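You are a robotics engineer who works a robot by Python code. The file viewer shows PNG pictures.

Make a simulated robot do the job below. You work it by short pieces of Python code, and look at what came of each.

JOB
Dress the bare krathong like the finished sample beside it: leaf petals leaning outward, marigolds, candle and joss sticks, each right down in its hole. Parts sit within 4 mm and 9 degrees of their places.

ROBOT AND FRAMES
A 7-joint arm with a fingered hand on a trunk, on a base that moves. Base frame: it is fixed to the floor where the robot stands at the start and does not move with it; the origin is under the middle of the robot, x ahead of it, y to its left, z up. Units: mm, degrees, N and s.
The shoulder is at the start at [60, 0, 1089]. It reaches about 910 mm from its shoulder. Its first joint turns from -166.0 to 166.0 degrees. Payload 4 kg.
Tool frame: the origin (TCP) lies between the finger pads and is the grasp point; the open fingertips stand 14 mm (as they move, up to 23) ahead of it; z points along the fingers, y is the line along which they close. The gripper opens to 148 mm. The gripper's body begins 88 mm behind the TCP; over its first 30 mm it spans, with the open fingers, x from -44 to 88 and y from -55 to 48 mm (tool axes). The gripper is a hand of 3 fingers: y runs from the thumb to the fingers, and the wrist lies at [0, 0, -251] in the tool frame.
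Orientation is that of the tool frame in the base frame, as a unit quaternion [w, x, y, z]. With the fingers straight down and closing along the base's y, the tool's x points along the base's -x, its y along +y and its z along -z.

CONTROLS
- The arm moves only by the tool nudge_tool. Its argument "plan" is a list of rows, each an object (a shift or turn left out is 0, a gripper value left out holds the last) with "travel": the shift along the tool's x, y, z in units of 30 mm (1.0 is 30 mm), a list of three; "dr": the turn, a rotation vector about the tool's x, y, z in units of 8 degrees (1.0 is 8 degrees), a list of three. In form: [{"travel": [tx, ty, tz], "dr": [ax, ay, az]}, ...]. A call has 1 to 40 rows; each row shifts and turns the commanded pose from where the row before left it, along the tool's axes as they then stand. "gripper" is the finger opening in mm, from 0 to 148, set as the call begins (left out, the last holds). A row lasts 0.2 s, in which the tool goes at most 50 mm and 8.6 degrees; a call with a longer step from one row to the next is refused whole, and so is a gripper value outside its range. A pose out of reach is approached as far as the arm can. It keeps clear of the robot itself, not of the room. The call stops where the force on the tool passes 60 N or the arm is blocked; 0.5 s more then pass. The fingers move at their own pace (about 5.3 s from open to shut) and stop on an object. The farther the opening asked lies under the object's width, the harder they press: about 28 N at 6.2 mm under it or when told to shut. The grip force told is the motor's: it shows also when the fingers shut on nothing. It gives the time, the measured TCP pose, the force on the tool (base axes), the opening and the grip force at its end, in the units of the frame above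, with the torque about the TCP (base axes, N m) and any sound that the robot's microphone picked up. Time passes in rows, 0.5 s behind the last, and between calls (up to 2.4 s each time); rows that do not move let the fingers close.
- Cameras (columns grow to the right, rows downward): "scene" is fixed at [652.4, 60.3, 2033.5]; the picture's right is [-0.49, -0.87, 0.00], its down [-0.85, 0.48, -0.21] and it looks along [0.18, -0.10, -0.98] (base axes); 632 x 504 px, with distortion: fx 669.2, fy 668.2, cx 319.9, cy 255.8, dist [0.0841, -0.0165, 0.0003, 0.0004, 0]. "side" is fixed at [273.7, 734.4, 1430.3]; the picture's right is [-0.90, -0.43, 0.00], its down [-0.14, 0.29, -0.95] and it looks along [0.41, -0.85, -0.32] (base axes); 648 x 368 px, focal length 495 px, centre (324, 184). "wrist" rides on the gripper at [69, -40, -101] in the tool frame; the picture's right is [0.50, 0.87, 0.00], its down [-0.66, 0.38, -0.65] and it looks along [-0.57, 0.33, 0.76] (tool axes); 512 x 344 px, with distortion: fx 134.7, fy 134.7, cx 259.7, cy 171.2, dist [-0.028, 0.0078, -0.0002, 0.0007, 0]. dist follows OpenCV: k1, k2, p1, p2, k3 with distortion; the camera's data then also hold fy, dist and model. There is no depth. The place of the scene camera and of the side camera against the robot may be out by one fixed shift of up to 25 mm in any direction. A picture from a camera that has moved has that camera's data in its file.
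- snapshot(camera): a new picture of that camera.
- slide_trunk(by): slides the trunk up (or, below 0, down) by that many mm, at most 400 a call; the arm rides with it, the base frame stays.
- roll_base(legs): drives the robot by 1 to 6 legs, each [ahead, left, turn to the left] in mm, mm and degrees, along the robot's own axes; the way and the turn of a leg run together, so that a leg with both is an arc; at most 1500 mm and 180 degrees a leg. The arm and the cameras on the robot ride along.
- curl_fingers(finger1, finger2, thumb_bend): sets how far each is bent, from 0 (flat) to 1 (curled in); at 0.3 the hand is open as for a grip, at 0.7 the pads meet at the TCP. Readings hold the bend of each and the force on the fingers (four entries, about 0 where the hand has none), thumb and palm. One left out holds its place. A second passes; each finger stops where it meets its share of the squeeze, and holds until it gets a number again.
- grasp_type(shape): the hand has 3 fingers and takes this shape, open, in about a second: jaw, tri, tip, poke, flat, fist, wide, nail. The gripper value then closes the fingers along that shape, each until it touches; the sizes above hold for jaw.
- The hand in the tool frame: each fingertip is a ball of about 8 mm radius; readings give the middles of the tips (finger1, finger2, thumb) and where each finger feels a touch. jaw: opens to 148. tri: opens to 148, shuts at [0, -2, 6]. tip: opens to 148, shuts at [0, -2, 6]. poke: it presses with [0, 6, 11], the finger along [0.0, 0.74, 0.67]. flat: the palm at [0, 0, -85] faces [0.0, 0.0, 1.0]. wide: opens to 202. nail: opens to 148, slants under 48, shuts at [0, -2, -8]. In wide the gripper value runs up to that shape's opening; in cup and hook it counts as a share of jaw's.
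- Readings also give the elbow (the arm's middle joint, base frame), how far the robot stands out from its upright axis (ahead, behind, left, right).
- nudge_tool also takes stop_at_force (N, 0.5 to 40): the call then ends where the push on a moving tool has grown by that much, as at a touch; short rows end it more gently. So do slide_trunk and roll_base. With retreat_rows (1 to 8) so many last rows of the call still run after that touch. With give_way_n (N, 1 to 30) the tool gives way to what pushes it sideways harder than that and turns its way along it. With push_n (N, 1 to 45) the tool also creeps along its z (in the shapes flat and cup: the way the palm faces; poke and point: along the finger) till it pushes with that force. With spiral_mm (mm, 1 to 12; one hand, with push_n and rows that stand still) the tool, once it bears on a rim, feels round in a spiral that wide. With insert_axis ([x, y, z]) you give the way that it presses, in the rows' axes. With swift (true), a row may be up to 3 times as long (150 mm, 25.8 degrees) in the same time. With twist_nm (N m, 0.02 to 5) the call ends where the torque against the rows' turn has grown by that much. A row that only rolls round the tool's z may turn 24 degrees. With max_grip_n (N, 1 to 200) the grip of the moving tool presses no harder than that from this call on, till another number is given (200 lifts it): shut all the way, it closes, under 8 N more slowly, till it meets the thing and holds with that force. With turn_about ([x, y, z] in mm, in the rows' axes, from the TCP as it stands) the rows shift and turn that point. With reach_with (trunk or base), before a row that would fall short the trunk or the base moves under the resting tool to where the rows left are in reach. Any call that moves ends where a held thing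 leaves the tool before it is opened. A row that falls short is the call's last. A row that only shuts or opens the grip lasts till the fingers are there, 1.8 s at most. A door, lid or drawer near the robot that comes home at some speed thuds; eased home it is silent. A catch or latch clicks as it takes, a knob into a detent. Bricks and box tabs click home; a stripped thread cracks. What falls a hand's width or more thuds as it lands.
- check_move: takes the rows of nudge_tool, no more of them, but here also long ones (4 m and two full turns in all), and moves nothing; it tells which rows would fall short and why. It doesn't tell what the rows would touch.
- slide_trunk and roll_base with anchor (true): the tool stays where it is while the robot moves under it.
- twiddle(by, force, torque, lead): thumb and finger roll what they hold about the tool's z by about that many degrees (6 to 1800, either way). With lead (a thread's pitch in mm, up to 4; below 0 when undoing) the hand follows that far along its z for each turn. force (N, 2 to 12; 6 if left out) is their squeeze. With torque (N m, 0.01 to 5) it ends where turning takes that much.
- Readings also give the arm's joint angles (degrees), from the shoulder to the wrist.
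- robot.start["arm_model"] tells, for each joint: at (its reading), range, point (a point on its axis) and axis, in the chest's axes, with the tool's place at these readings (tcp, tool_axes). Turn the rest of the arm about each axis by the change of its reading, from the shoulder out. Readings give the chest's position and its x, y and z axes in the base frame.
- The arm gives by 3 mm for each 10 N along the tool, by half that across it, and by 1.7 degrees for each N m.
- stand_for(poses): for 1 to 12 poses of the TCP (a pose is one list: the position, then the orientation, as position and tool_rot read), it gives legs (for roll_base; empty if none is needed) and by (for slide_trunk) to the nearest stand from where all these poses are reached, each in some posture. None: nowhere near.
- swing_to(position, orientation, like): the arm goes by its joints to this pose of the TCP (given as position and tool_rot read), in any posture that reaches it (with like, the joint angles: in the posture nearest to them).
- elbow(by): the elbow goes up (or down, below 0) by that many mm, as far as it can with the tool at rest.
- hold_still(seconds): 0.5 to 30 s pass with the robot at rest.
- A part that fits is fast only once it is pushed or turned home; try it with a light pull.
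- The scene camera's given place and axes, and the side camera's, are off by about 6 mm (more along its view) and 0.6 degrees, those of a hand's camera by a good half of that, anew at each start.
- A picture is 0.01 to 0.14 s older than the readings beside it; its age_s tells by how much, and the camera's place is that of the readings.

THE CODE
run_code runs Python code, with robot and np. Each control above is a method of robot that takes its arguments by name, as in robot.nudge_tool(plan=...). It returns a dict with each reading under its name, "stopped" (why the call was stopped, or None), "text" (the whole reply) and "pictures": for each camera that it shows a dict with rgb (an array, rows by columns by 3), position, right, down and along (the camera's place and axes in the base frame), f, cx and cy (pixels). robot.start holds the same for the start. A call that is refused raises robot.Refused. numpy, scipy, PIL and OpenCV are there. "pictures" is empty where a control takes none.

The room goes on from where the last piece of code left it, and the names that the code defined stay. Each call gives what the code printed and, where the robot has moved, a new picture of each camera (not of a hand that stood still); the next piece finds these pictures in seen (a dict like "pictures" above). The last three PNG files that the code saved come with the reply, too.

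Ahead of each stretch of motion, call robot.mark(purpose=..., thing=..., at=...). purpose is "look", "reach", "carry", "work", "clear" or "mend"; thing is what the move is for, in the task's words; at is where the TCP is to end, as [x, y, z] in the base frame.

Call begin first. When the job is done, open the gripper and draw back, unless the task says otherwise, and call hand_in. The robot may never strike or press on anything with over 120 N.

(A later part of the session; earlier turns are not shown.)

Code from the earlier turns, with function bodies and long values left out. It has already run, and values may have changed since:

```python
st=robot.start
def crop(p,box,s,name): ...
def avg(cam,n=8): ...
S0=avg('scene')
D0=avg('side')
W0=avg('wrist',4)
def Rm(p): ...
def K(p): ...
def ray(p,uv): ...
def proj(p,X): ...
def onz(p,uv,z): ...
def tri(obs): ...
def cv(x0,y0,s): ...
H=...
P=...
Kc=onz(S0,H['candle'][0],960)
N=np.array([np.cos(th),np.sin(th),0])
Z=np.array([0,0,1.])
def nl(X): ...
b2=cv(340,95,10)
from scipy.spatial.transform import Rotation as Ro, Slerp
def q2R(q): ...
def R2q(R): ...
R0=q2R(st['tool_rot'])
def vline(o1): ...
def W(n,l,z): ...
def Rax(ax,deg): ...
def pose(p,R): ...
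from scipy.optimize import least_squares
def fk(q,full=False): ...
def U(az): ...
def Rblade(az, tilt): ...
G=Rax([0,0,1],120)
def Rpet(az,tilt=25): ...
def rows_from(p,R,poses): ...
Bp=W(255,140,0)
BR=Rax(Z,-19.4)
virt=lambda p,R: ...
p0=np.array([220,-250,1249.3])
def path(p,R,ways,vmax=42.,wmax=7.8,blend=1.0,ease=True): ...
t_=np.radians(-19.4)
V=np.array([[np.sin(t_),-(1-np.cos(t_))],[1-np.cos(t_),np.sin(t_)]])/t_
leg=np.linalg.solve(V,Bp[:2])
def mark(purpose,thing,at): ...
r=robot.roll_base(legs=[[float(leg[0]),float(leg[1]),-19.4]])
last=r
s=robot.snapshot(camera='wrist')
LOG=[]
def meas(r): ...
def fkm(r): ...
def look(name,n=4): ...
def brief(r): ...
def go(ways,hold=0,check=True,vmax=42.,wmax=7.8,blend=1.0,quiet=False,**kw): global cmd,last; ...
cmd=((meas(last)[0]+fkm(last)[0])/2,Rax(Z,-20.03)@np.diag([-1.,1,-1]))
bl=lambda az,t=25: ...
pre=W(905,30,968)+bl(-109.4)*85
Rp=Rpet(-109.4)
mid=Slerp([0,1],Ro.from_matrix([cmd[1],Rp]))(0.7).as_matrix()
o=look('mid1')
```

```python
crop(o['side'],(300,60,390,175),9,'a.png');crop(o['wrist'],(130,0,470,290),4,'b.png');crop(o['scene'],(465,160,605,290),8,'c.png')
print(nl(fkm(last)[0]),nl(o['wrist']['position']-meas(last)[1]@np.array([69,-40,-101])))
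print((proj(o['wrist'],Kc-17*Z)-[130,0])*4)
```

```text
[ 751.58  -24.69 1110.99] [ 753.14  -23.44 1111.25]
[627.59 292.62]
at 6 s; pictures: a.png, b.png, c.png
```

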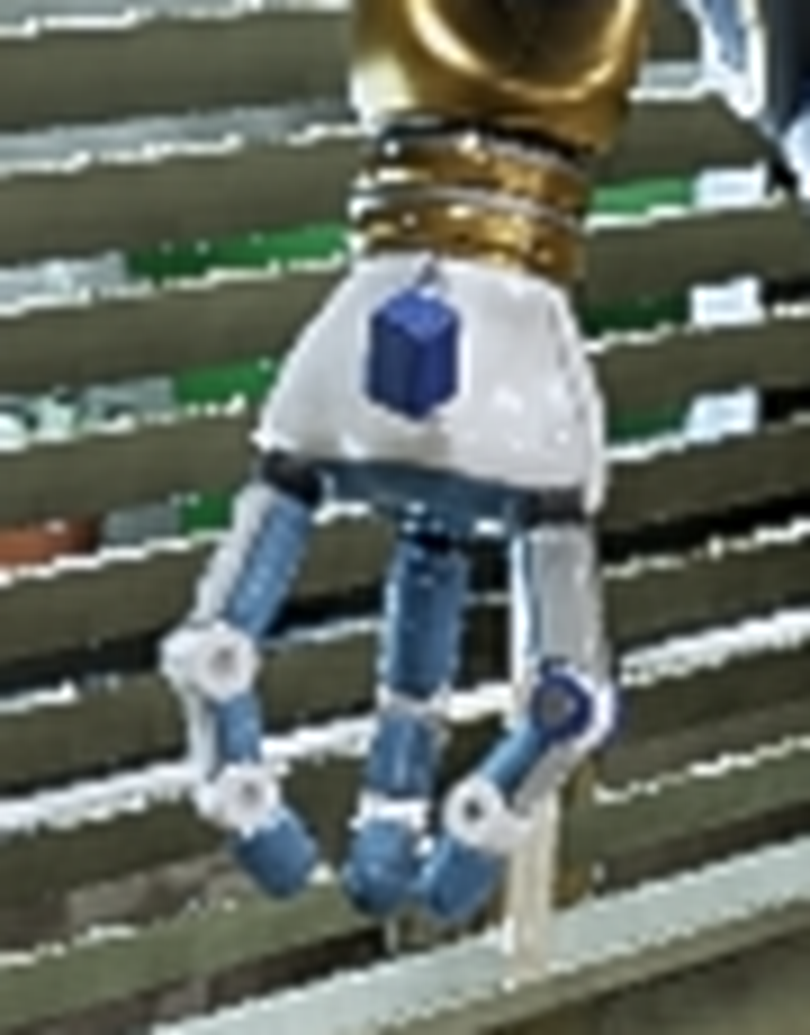

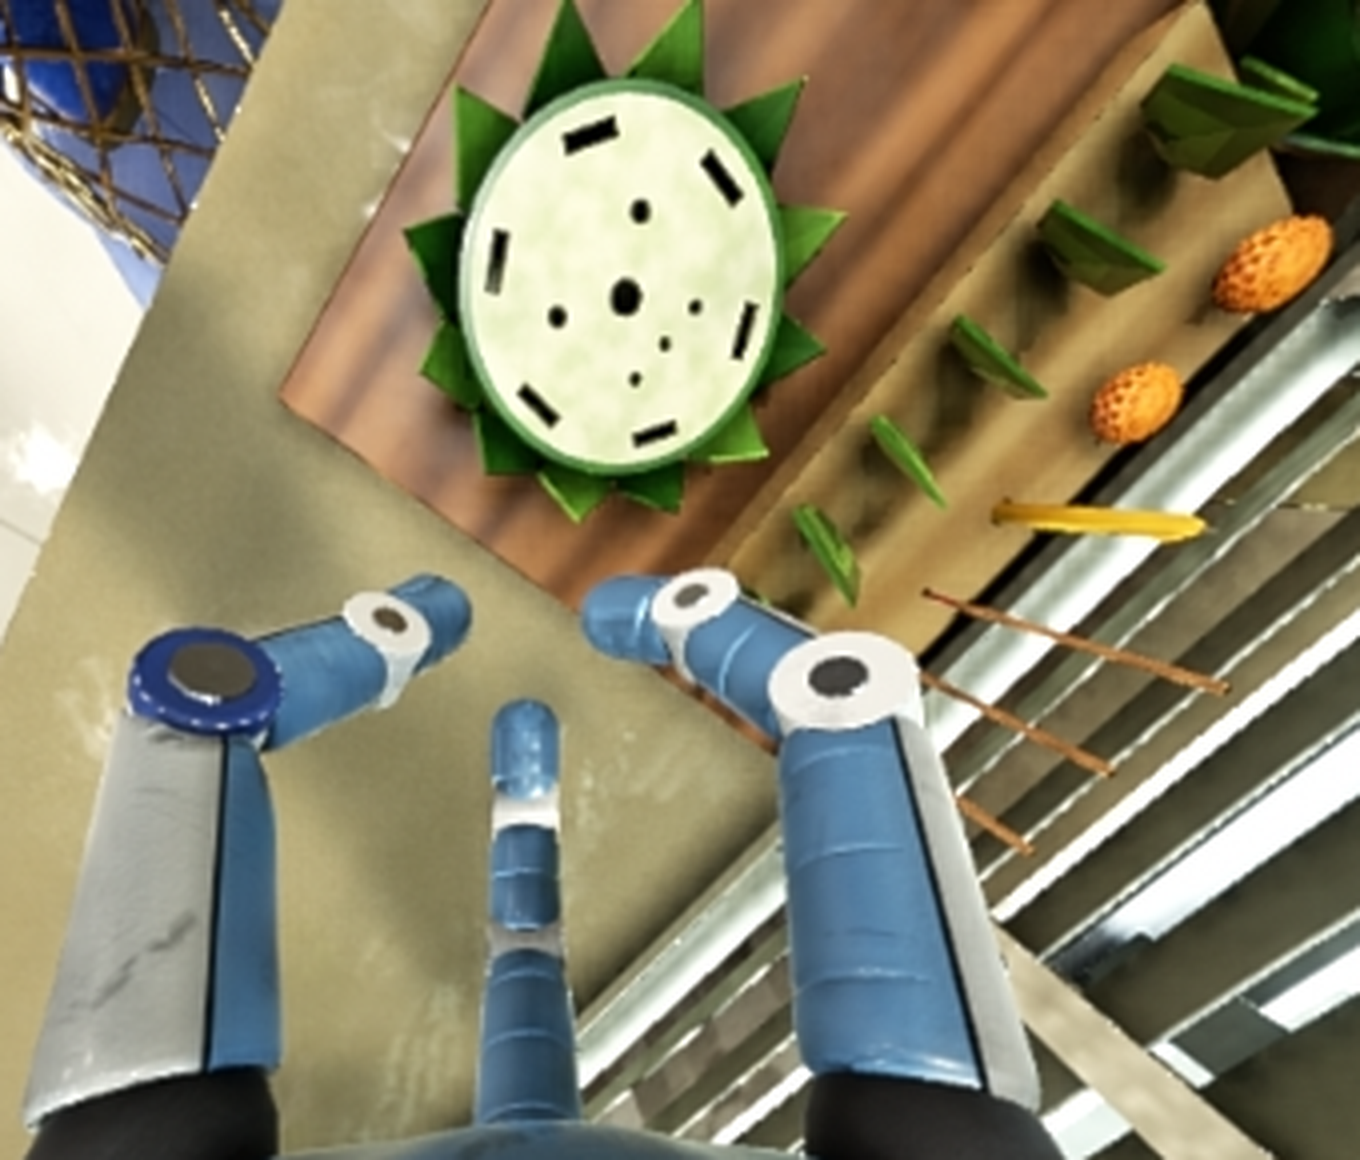

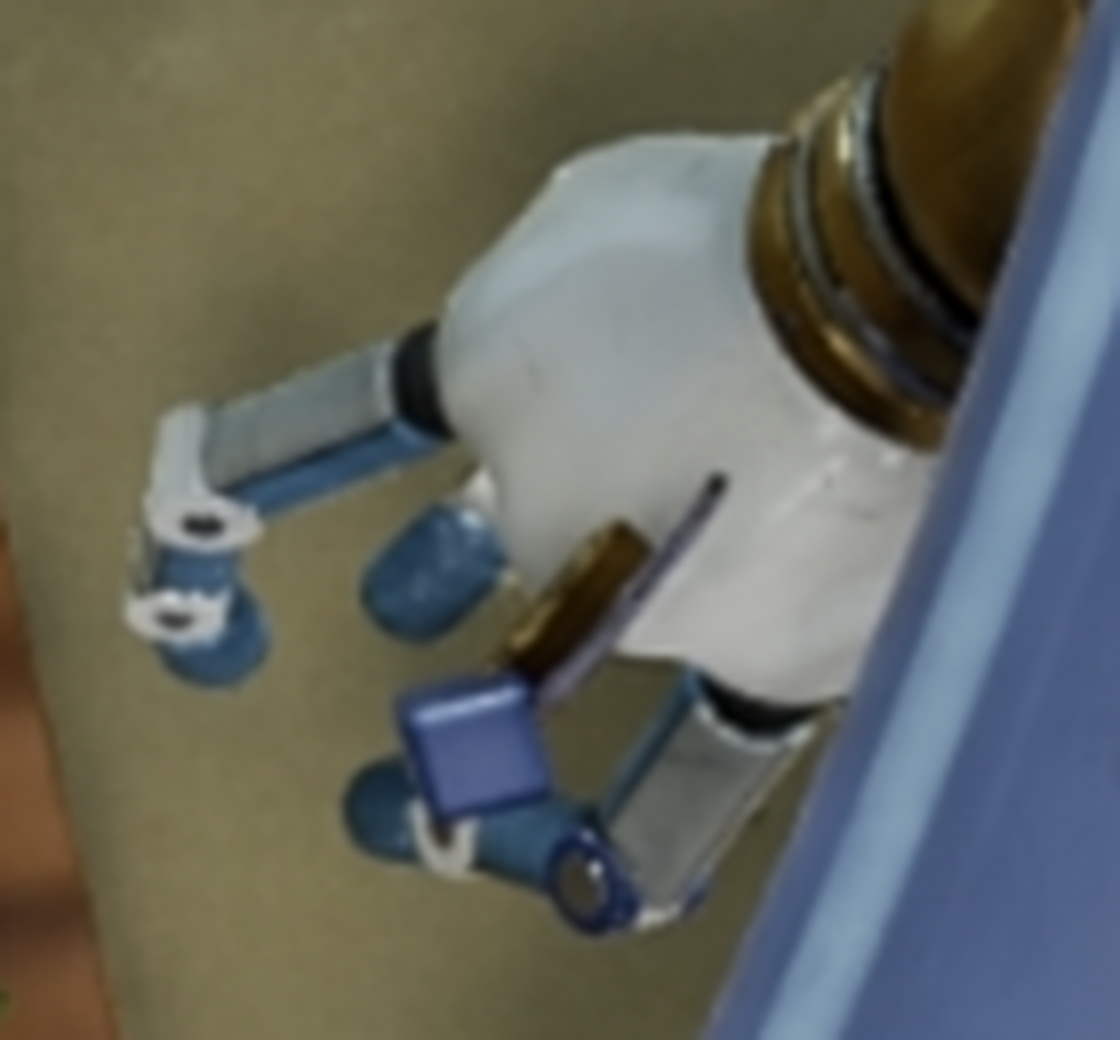

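```python
from scipy.ndimage import map_coordinates
SLOT=[-114.7+60*i for i in range(6)]
PAT={'candle':np.zeros(3),'jL':U(-24.7)*27.3+U(65.3)*20.3,'jM':U(-24.7)*27.3,'jR':U(-24.7)*27.3-U(65.3)*20.3,'mL':U(98.7)*32.55,'mR':U(-148.1)*32.55}
for i in range(6): PAT['s%d'%i]=U(SLOT[i])*60.1
def samp(p,X,ch=None):
    uv=proj(p,X.reshape(-1,3))-0.5;im=p['rgbf'] if 'rgbf' in p else p['rgb'].astype(float)
    out=np.stack([map_coordinates(im[...,c_],[uv[:,1],uv[:,0]],order=3,mode='constant') for c_ in range(3)],-1)
    return out.reshape(X.shape)
def grid(c0,ex,ey,hx,hy,res):
    xs=np.arange(-hx,hx+1e-6,res);ys=np.arange(-hy,hy+1e-6,res);return c0+xs[None,:,None]*ex+ys[:,None,None]*ey
def hole(p,X,k,yaw=0):
    X=X.copy()
    if k[0]=='s': ex=U(SLOT[int(k[1])]+yaw);hx,hy=7,15.5
    else: ex=N;hx=hy={'c':11.5,'j':7,'m':8.5}[k[0]]
    ey=np.cross(Z,ex)
    for it in range(4):
        g=grid(X,ex,ey,hx,hy,0.5);v=samp(p,g).mean(-1)
        bg=np.percentile(v,75);w=np.clip((bg*0.9-v)/(bg*0.55),0,1)
        if w.sum()<5:return None
        X=(g*w[...,None]).sum((0,1))/w.sum()
    edge=np.r_[w[0],w[-1],w[:,0],w[:,-1]].mean()
    return X,w.sum()*0.25,edge
CP0=np.array([69.,-40,-101]);CR0=Rm(W0)@np.diag([-1.,1,-1])   # rows: camera axes in tool
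u_,_,v_=np.linalg.svd(CR0);CR0=u_@v_
def toolpose(o):
    r=o['r'];p,R=meas(r);p2,R2=fkm(r);R3=Rm(o['wrist']).T@CR0
    Ra=Ro.from_matrix([R,R3]).mean().as_matrix()
    return (p+p2+(o['wrist']['position']-Ra@CP0))/3,Ra
def setcam(p,pos,M,**k):
    q=dict(p);q.update(position=pos,right=M[0],down=M[1],along=M[2]);q.update(k);return q
def ortho(M): u_,_,v_=np.linalg.svd(M);return u_@v_
rv=lambda d:Ro.from_rotvec(np.radians(d)).as_matrix()
CAL={'scene':np.r_[0,0,-17.,0,0,0],'side':np.r_[0,0,-17.,0,0,0],'wrist':np.zeros(9)}
def cam(o,c_,cal=None,tp=None):
    cal=cal or CAL;x=cal[c_];p=o[c_]
    if c_!='wrist': return setcam(p,p['position']+x[:3],ortho(Rm(p))@rv(x[3:6]))
    tp=tp or o.get('tp') or toolpose(o)
    return setcam(p,tp[0]+tp[1]@(CP0+x[:3]),CR0@rv(x[3:6])@tp[1].T,cx=p['cx']+x[6],cy=p['cy']+x[7],f=p['f']+x[8],fy=p['fy']+x[8])
OBS=[]  # (view, camera, name, uv, sigma)
def addholes(i,c_,K0,sig,keys=None,show=True):
    p=cam(LOG[i],c_);h=hole(p,K0,'candle');K1=h[0] if h and h[2]<0.05 else K0
    for k in keys or PAT:
        h=hole(p,K1+PAT[k],k)
        if h and h[2]<0.03: OBS.append((i,c_,k,proj(p,h[0]),sig))
        if show:print(c_,k,None if h is None else (h[0]-K0-PAT[k],round(h[1]),round(h[2],2)))
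K0=Kc-17*Z
addholes(0,'scene',K0,0.1);addholes(2,'wrist',K0,0.15)
for k,(u,v) in H.items(): OBS.append((0,'side',k,np.array(v),0.3))
w=cv(130,0,4);sc=cv(465,160,8);si=cv(300,60,9);s0_=cv(520,0,8)
for j,u in enumerate([w(622,618),w(525,733),w(432,613)]):OBS.append((2,'wrist','tip%d'%j,np.array(u),0.8))
for j,u in enumerate([sc(216,636),sc(412,592),sc(393,808)]):OBS.append((2,'scene','tip%d'%j,np.array(u),0.6))
for j,u in enumerate([si(279,860),si(381,878),si(456,882)]):OBS.append((2,'side','tip%d'%j,np.array(u),0.6))
for j,u in enumerate([s0_(918,1005),s0_(170,943),s0_(520,877)]):OBS.append((0,'side','tip%d'%j,np.array(u),0.8))
for k,(u,v) in P.items(): OBS+= [(0,'scene',k,np.array(u),0.6),(0,'side',k,np.array(v),0.7)]
for k,u in {'j1base':w(927,592),'j1top':w(1224,689),'j2top':w(1109,771),'j3top':w(1030,850),'m2':w(1136,403),'m1':w(1272,264),'candle_base':w(1001,513),'boardFR':w(281,399)}.items():OBS.append((2,'wrist',k,np.array(u),0.6))
OBS+=[(0,'scene','boardFR',np.array([494,350.]),1),(0,'side','boardFR',np.array([383,258.]),1),(0,'wrist','candle',np.array([170+460/8,160+360/8]),0.4)]
def BA(verbose=True):
    global CAL,KP,PTS,KS
    views=sorted({i for i,c_,k,_,_ in OBS if c_=='wrist' or k.startswith('tip')});tp0={i:toolpose(LOG[i]) for i in views}
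    names=sorted({k for _,_,k,_,_ in OBS if k not in PAT and not k.startswith('tip')})
    X0=[tri([(cam(LOG[i],c_),u) for i,c_,k,u,_ in OBS if k==n_])[0] for n_ in names]
    x0=np.r_[CAL['scene'],CAL['side'],CAL['wrist'],K0,0,1,np.zeros(6*len(views)),np.ravel(X0)]
    groups={}
    for ob in OBS: groups.setdefault(ob[:2],[]).append(ob)
    def un(x):
        cal={'scene':x[:6],'side':x[6:12],'wrist':x[12:21]};dv=x[26:26+6*len(views)].reshape(-1,6)
        tp={i:(tp0[i][0]+d[:3],rv(d[3:])@tp0[i][1]) for i,d in zip(views,dv)}
        pts=dict(zip(names,x[26+6*len(views):].reshape(-1,3)));Rz=Rax(Z,x[24])
        for k in PAT: pts[k]=x[21:24]+x[25]*Rz@PAT[k]
        return cal,tp,pts,dv
    def res(x,rep=False):
        cal,tp,pts,dv=un(x);out=[]
        for (i,c_),obs in groups.items():
            p=cam(LOG[i],c_,cal,tp.get(i))
            X=[tp[i][0]+tp[i][1]@np.array(LOG[i]['r']['fingertips'][int(k[3])]) if k.startswith('tip') else pts[k] for _,_,k,_,_ in obs]
            e=(proj(p,X).reshape(-1,2)-np.array([ob[3] for ob in obs]));en=e/np.array([ob[4] for ob in obs])[:,None];out.append(en.ravel())
            if rep: print(i,c_,'rms %.2f'%np.sqrt((en**2).mean()),[(ob[2],ee) for ob,ee,n_ in zip(obs,e,en) if abs(n_).max()>2.5])
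        out+=[(x[:3]-x[6:9])/8,(x[:3]+x[6:9])/30,x[3:6]/.5,x[9:12]/.5,x[12:15]/2.5,x[15:18]/.3,x[18:20]/.5,x[20:21]/.3,(dv/[.6,.6,.6,.06,.06,.06]).ravel()]
        return np.concatenate(out)
    s=least_squares(res,x0,loss='soft_l1',f_scale=2,x_scale='jac');res(s.x,verbose)
    CAL,tp,PTS,dv=un(s.x);KP=s.x[21:24];KS=s.x[24:26]
    for i in views:LOG[i]['tp']=tp[i]
    sd=np.sqrt(np.diag(np.linalg.inv(s.jac.T@s.jac)))
    print(CAL,'\nK',nl(KP),s.x[24],s.x[25],'sd',sd[12:26])
    if verbose:
        for k in names:print(k,nl(PTS[k]))
        print(dv)
BA()
```

```text
scene candle (array([-0.  , -0.13, -0.  ]), 180, np.float64(0.0))
scene jL (array([-0.39,  0.08, -0.  ]), 30, np.float64(0.0))
scene jM (array([-0.3 ,  0.07,  0.  ]), 33, np.float64(0.0))
scene jR (array([ 0.06, -0.02,  0.  ]), 33, np.float64(0.0))
scene mL (array([-0.02, -0.27,  0.  ]), 67, np.float64(0.0))
scene mR (array([-0.43, -0.02,  0.  ]), 65, np.float64(0.0))
scene s0 (array([ 0.14, -0.33, -0.  ]), 169, np.float64(0.0))
scene s1 (array([ 0.22, -0.19,  0.  ]), 163, np.float64(0.0))
scene s2 (array([ 0.09, -0.03,  0.  ]), 160, np.float64(0.0))
scene s3 (array([ 0.26, -0.24,  0.  ]), 162, np.float64(0.0))
scene s4 (array([0.02, 0.06, 0.  ]), 163, np.float64(0.0))
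scene s5 (array([-0.14, -0.28, -0.  ]), 161, np.float64(0.0))
wrist candle (array([-1.  , -3.08,  0.  ]), 179, np.float64(0.0))
wrist jL (array([-1.07, -3.41, -0.  ]), 32, np.float64(0.0))
wrist jM (array([-1.11, -3.4 ,  0.  ]), 29, np.float64(0.0))
wrist jR (array([-1.2 , -3.35,  0.  ]), 30, np.float64(0.0))
wrist mL (array([-0.92, -2.93, -0.  ]), 66, np.float64(0.0))
wrist mR (array([-1.59, -2.78, -0.  ]), 63, np.float64(0.0))
wrist s0 (array([-1.59, -3.38, -0.  ]), 164, np.float64(0.0))
wrist s1 (array([-1.32, -4.07,  0.  ]), 161, np.float64(0.0))
wrist s2 (array([-0.46, -3.44, -0.  ]), 162, np.float64(0.0))
wrist s3 (array([-0.08, -3.  ,  0.  ]), 165, np.float64(0.0))
wrist s4 (array([-0.88, -2.39,  0.  ]), 169, np.float64(0.0))
wrist s5 (array([-1.62, -2.2 ,  0.  ]), 159, np.float64(0.0))
0 scene rms 0.75 [('mR', array([-0.04, -0.25]))]
2 wrist rms 0.82 [('tip2', array([2.65, 0.97]))]
0 side rms 0.44 []
2 scene rms 1.30 []
2 side rms 1.43 [('tip2', array([-1.89,  0.05]))]
0 wrist rms 0.51 []
{'scene': array([ -8.2 ,  -4.74, -24.29,  -0.11,   0.3 ,   0.38]), 'side': array([ -9.26,  -3.09, -15.92,  -0.12,  -0.14,  -0.1 ]), 'wrist': array([-1.84, -2.1 ,  6.15, -0.02, -0.04,  0.23,  0.05,  0.18,  0.11])} 
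K [737.43 107.54 939.51] -0.3754326811469785 0.9976552300439533 sd [0.95 0.86 1.13 0.17 0.16 0.2  0.4  0.39 0.3  1.03 0.93 1.24 0.21 0.  ]
boardFR [620.39 -24.11 895.15]
candle_base [988.18 170.76 925.67]
candle_top [ 989.86  171.43 1018.28]
j1base [989.9  111.09 926.07]
j1top [ 994.84  108.26 1068.51]
j2top [ 989.62   60.72 1067.88]
j3top [ 992.72   18.57 1068.53]
m1 [990.83 315.99 942.86]
m2 [990.91 241.11 942.59]
p1 [902.31 282.88 994.88]
p2 [903.12 226.64 993.49]
p3 [902.28 170.78 994.15]
p4 [900.77 115.55 994.18]
p5 [900.9   58.38 993.89]
p6 [899.66   2.71 993.91]
rackFL [873.27 351.52 925.86]
rackFR [869.7   -7.45 922.87]
[[ 0.03  0.09 -0.13  0.    0.01  0.01]
 [-0.02 -0.09  0.16 -0.01 -0.    0.  ]]
at 6 s; pictures: none, as the robot has not moved
```

```python
AZR=-109.9
Rb=Rblade(AZR,27)
go([(PTS['p6']+bl(AZR,29)*22+Rb[:,1]*2,Rpet(AZR,27))]);o=look('pre6')
crop(o['side'],(240,130,340,240),10,'a.png');crop(o['wrist'],(110,0,450,260),4,'b.png');crop(o['scene'],(400,110,520,230),9,'c.png')
print(nl(toolpose(o)[0]-cmd[0]))
```

```text
t 7.2 stop None nl [ 901.46   -6.86 1014.9 ] meas-cmd [ 1.88 -0.69  0.84] rot [-0.    0.32  0.16] F [ 0.23 -0.66  0.2 ] T [0.02 0.03 0.01] w 32.6 ff 0.0 [0.0, 0.0, 0.1, 0.0, 0.0, 0.1]
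  tips [[20.8, 12.4, 5.9], [-20.8, 11.4, 5.6], [0.0, -24.0, 6.0]] q [18.2, 67.0, -23.2, 21.9, 45.8, 104.4, 6.9] elbow [ 608.68   18.   1188.3 ] chest z 1089.2
  >> joints allow a turn about the tool's z of: [160.0, -180.0]
[0.96 1.27 0.76]
at 7 s; pictures: scene, wrist, side, a.png, b.png, c.png
```

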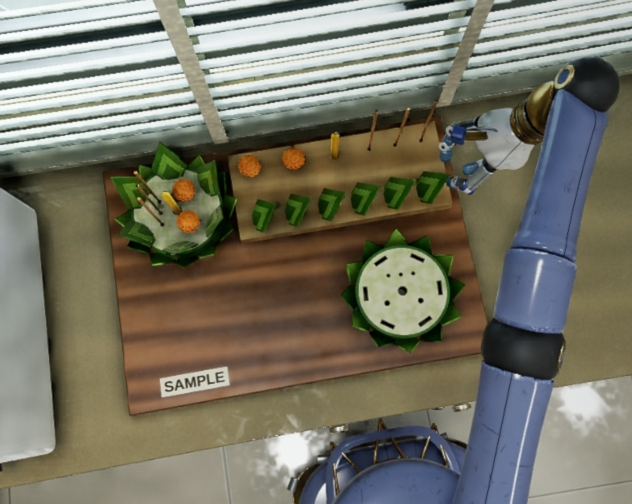

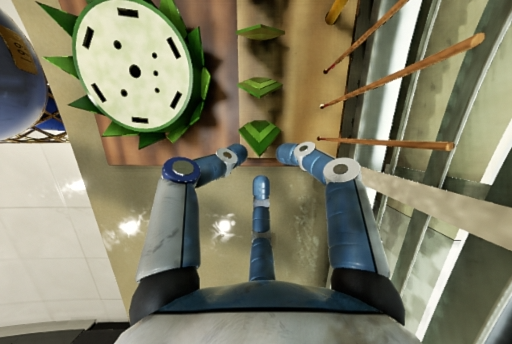

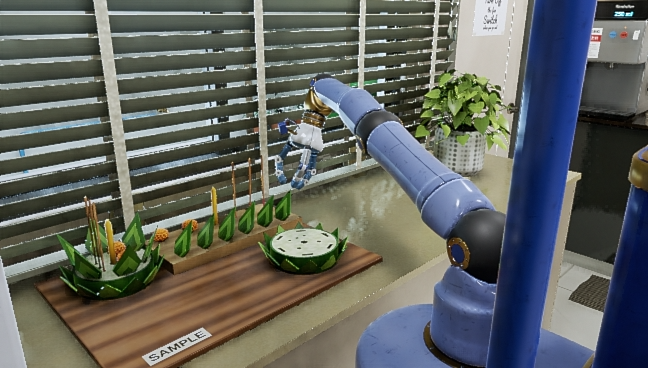

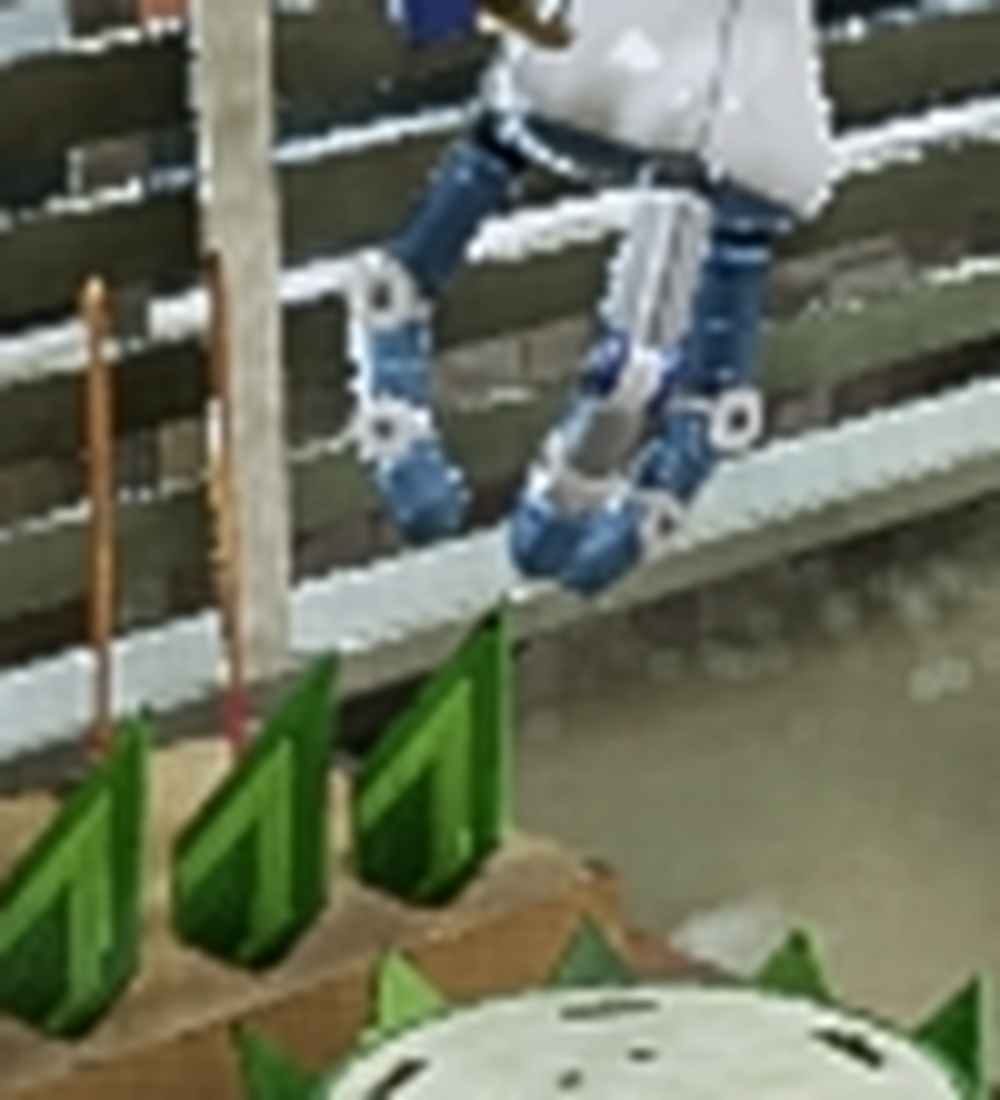

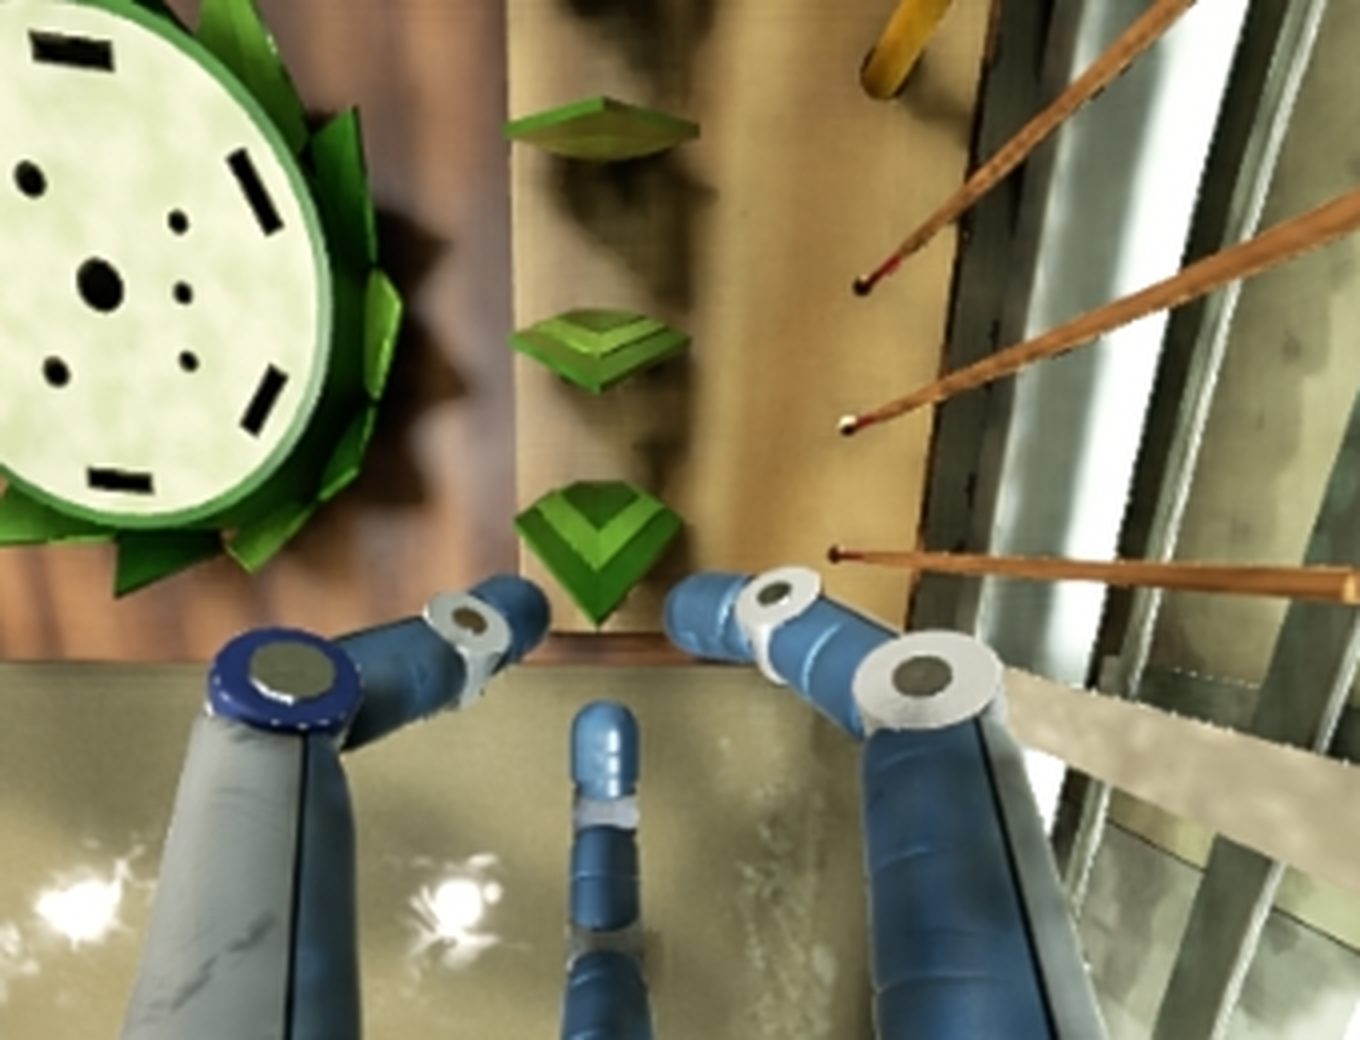

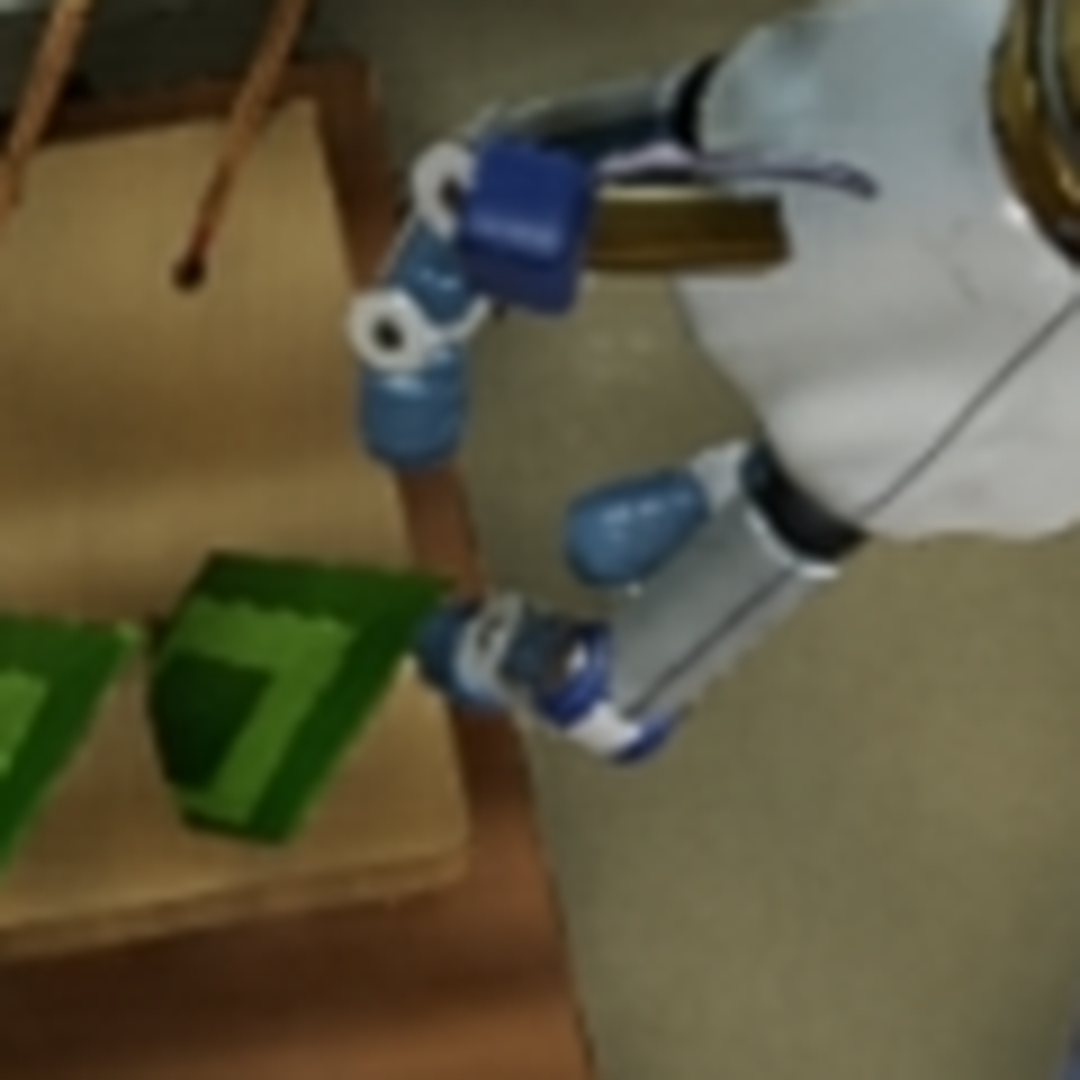

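```python
w=cv(110,0,4);sc=cv(400,110,9);si=cv(240,130,10)
addholes(3,'wrist',KP,0.15)
for j,u in enumerate([w(702,616),w(605,735),w(513,613)]):OBS.append((3,'wrist','tip%d'%j,np.array(u),1.0))
for j,u in enumerate([sc(412,418),sc(614,537),sc(467,657)]):OBS.append((3,'scene','tip%d'%j,np.array(u),0.7))
for j,u in enumerate([si(428,502),si(592,553),si(550,538)]):OBS.append((3,'side','tip%d'%j,np.array(u),0.7))
for k,u in {'j1base':w(862,287),'j2base':w(848,426),'j3base':w(835,554),'j3top':w(1356,586),'candle_base':w(885,76),'p6':w(598,626),'p5':w(597,393),'p4':w(603,98),
 'p6b':w(685,523),'p6f':w(514,521),'p5b':w(692,341),'p5f':w(510,341),'p4b':w(700,129),'p4f':w(503,130)}.items():OBS.append((3,'wrist',k,np.array(u),0.5))
for k,u in {'j2base':b2(549,499),'j3base':b2(810,453),'p6b':b2(836,762),'p6f':b2(916,1088),'p5b':b2(506,820),'p5f':b2(584,1146),'p4b':b2(178,875),'p4f':b2(250,1203)}.items():OBS.append((0,'scene',k,np.array(u),0.4))
OBS=[ob for ob in OBS if ob[:3]!=(0,'scene','j1base')]+[(0,'scene','j1base',np.array(b2(291,542)),0.4)]
BA()
print(nl(onz(cam(o,'wrist'),w(598,481),925)),nl(onz(cam(LOG[0],'scene'),b2(768,925),925)))
crop(o['wrist'],(225,65,295,165),12,'a.png');crop(LOG[2]['wrist'],(320,5,470,160),8,'b.png')
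```

```text
wrist candle (array([-0.59,  0.7 ,  0.  ]), 182, np.float64(0.0))
wrist jL (array([-1.03,  0.3 , -0.  ]), 33, np.float64(0.0))
wrist jM (array([-0.98,  0.86, -0.  ]), 33, np.float64(0.0))
wrist jR (array([-0.71,  1.  , -0.  ]), 32, np.float64(0.0))
wrist mL (array([-0.51,  0.56, -0.  ]), 70, np.float64(0.0))
wrist mR (array([-0.76,  1.12, -0.  ]), 65, np.float64(0.0))
wrist s0 (array([-1.06,  1.06,  0.  ]), 165, np.float64(0.0))
wrist s1 (array([-1.01,  0.67,  0.  ]), 167, np.float64(0.0))
wrist s2 (array([-0.76,  0.32,  0.  ]), 164, np.float64(0.0))
wrist s3 (array([-0.22,  0.32,  0.  ]), 167, np.float64(0.0))
wrist s4 (array([-0.11,  0.88,  0.  ]), 171, np.float64(0.0))
wrist s5 (array([-0.55,  1.01,  0.  ]), 165, np.float64(0.0))
0 scene rms 0.76 [('mR', array([-0.04, -0.26]))]
2 wrist rms 0.80 [('tip0', array([-2.03, -0.91])), ('tip2', array([2.02, 0.85]))]
0 side rms 0.48 []
2 scene rms 1.30 []
2 side rms 1.40 [('tip2', array([-1.79,  0.03]))]
0 wrist rms 0.39 []
3 wrist rms 0.59 []
3 scene rms 0.88 []
3 side rms 0.85 []
{'scene': array([ -8.11,  -8.28, -25.33,  -0.29,   0.28,   0.31]), 'side': array([-10.01,  -4.14, -15.24,  -0.18,  -0.15,  -0.15]), 'wrist': array([-1.99, -1.35,  6.46, -0.1 , -0.09,  0.27,  0.1 ,  0.17,  0.03])} 
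K [737.22 107.71 939.49] -0.3210845042170887 0.9960382175476543 sd [0.67 0.66 0.83 0.11 0.1  0.15 0.32 0.31 0.27 0.69 0.68 0.86 0.17 0.  ]
boardFR [620.37 -23.85 895.09]
candle_base [989.46 170.89 924.9 ]
candle_top [ 989.26  171.64 1018.19]
j1base [989.24 111.39 925.43]
j1top [ 994.3   108.47 1068.2 ]
j2base [988.35  66.69 926.26]
j2top [ 989.1    61.02 1067.56]
j3base [987.48  21.76 927.71]
j3top [ 992.31   18.57 1068.44]
m1 [990.16 316.14 942.71]
m2 [990.28 241.36 942.42]
p1 [901.83 282.87 994.84]
p2 [902.65 226.7  993.44]
p3 [901.83 170.93 994.09]
p4 [899.7  116.72 996.28]
p4b [928.46 143.89 945.24]
p4f [870.64 143.33 946.25]
p5 [898.59  59.31 995.61]
p5b [928.32  88.24 943.46]
p5f [870.37  87.61 945.64]
p6 [898.49   3.8  994.81]
p6b [927.96  32.31 943.38]
p6f [869.73  32.55 946.63]
rackFL [872.71 351.6  925.95]
rackFR [869.25  -6.79 922.88]
[[ 0.14  0.1  -0.14  0.    0.    0.01]
 [-0.29  0.06  0.06 -0.01  0.01  0.01]
 [ 0.15 -0.15  0.1  -0.   -0.01 -0.  ]]
[898.15  48.19 925.  ] [907.74  45.68 925.  ]
at 7 s; pictures: a.png, b.png
```

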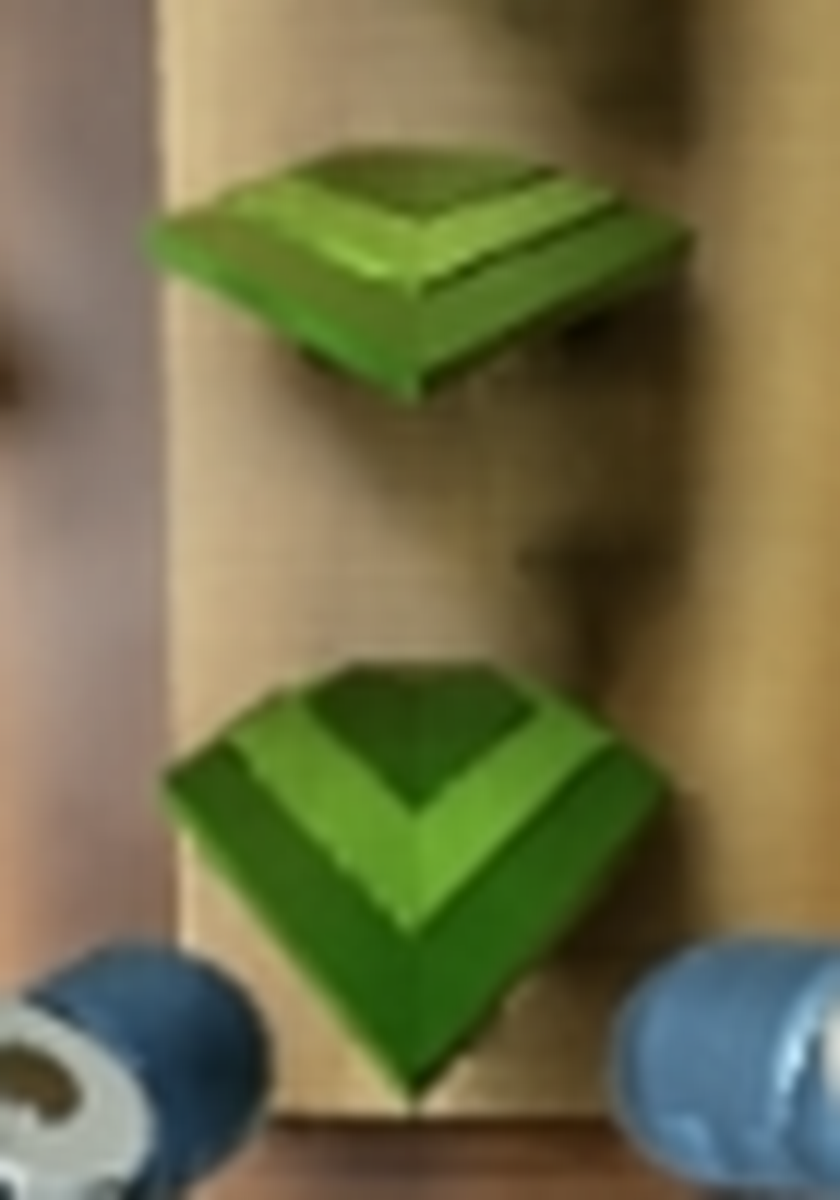

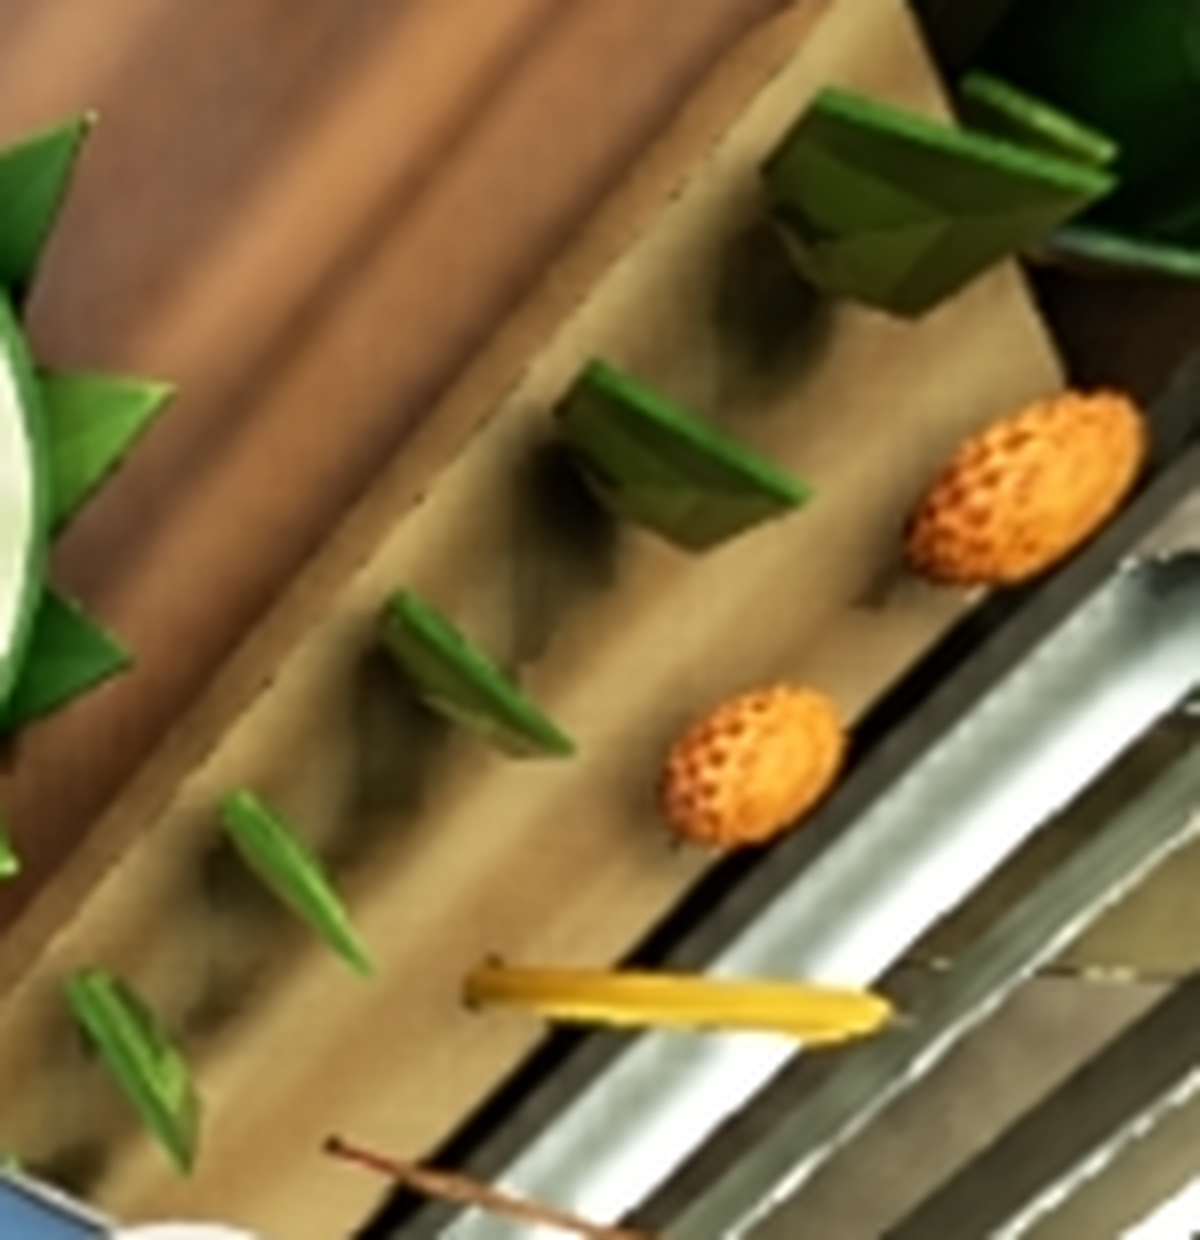

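```python
AZR=-110.3;ZR=925.5
def petal_tcp(base,az,tilt=25,s=34):
    return base+bl(az,tilt)*(s+6)+Rblade(az,tilt)[:,1]*3.3
RB=[W(898.7,44.6,ZR)-U(AZR)*55.9*i for i in range(6)]
g=petal_tcp(RB[0],AZR);Rp=Rpet(AZR)
print(robot.check_move(plan=rows_from(*cmd,[(g,Rp),(g+Z*20,Rp),(g+Z*40,Rp)]))['text'])
mark('reach','leaf petal',g)
go([(g-W(1,0.5,0.7),Rp)],vmax=20)
o=look('at6',2)
crop(o['wrist'],(200,95,320,215),8,'a.png')
```

```text
every row is in reach
fingertips at the last pose, as now bent (base frame): [[883.0, -264.0, 1002.0], [851.0, -288.0, 987.0], [843.0, -250.0, 1002.0]]
t 8.6 stop None nl [898.07  28.95 962.1 ] meas-cmd [ 0.59 -1.24 -0.35] rot [-0.07  0.06 -0.08] F [ 0.77 -0.37  0.3 ] T [ 0.02 -0.02  0.01] w 32.6 ff 0.1 [0.0, 0.0, 0.0, 0.1, 0.0, 0.0]
  tips [[20.8, 12.4, 5.9], [-20.8, 11.4, 5.6], [0.0, -24.0, 6.0]] q [8.3, 59.7, -27.7, 48.1, 46.0, 89.4, -1.5] elbow [ 608.24   72.24 1229.6 ] chest z 1088.8
  >> joints allow a turn about the tool's z of: [180.0, -180.0]
at 9 s; pictures: scene, wrist, side, a.png
```

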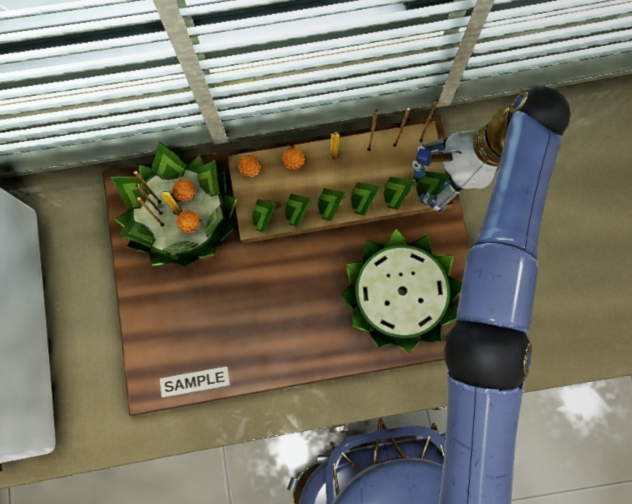

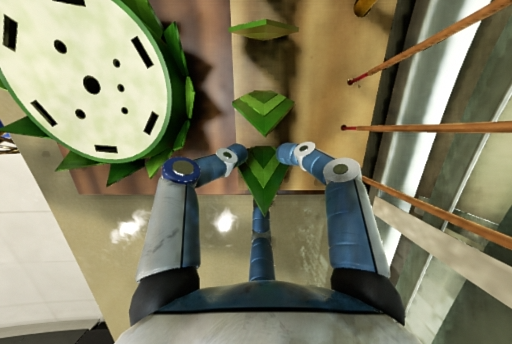

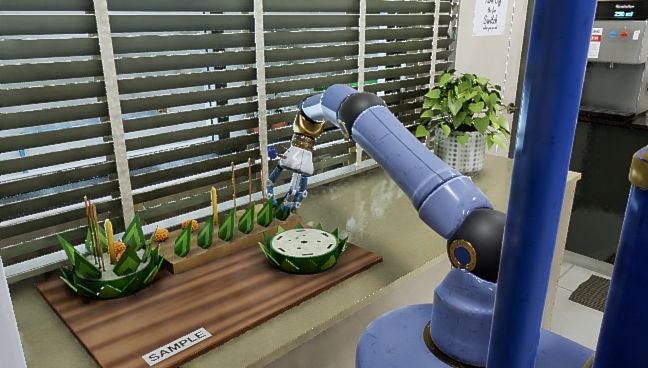

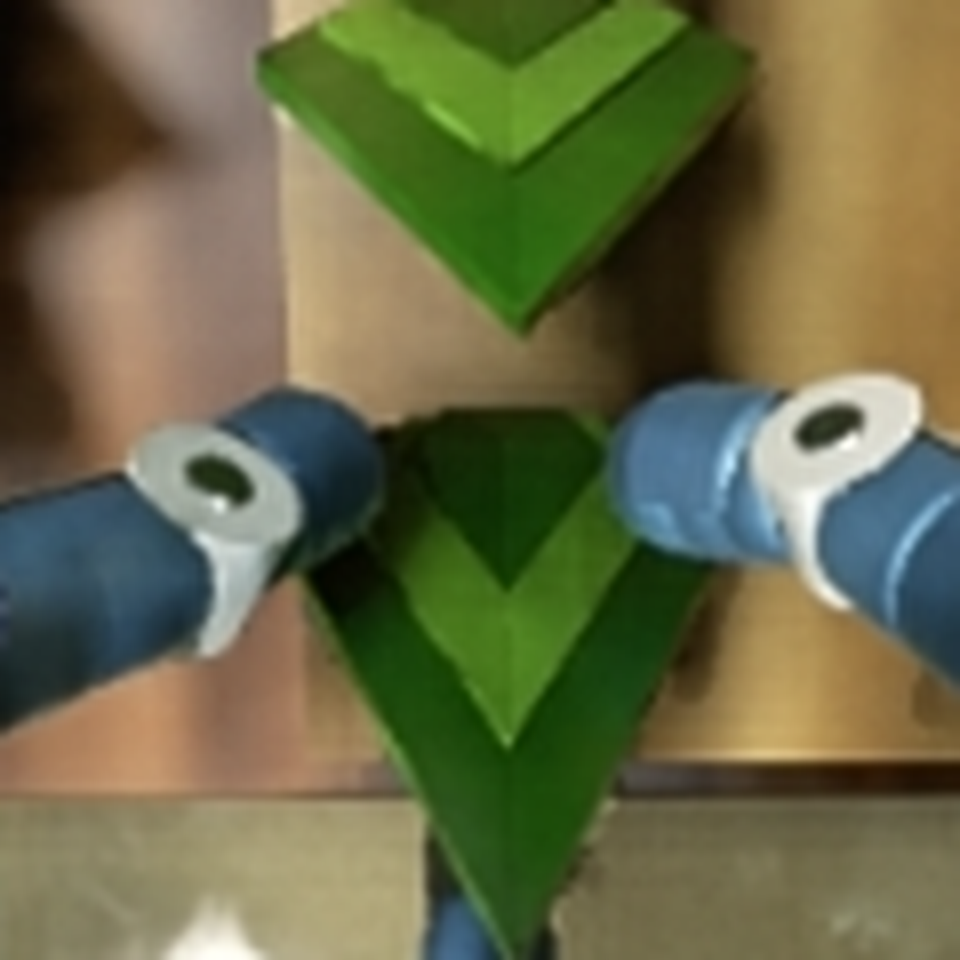

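```python
go([],hold=1,gripper=0,max_grip_n=16)
o=look('grip6',2)
print(last['bend'],np.array(last['fingertips'])@G.T)
crop(o['wrist'],(200,95,320,215),8,'a.png')
```

```text
t 10.5 stop None nl [898.14  29.08 961.7 ] meas-cmd [ 0.65 -1.11 -0.75] rot [-0.07  0.06 -0.08] F [-0.12 -0.26  0.4 ] T [ 0.02 -0.02 -0.05] w 9.6 ff 16.0 [12.1, 15.8, 0.0, 0.0, 12.5, 0.1]
  tips [[6.9, 2.2, 3.8], [-9.9, 6.1, 4.6], [-0.5, -8.2, 3.9]] q [8.3, 59.7, -27.7, 48.2, 46.0, 89.3, -1.5] elbow [ 607.46   69.63 1233.4 ] chest z 1088.8
  >> mean force: [0.13, -0.09, 0.05]
  >> touch: [[3.5, 2.0, 5.0], [-6.1, 4.6, 5.8], [-1.8, -3.7, 3.7]]
  >> joints allow a turn about the tool's z of: [180.0, -180.0]
[0.71, 0.68, 0.68] [[ -5.36   4.88   3.8 ]
 [ -0.33 -11.62   4.6 ]
 [  7.35   3.67   3.9 ]]
at 10 s; pictures: scene, wrist, side, a.png
```

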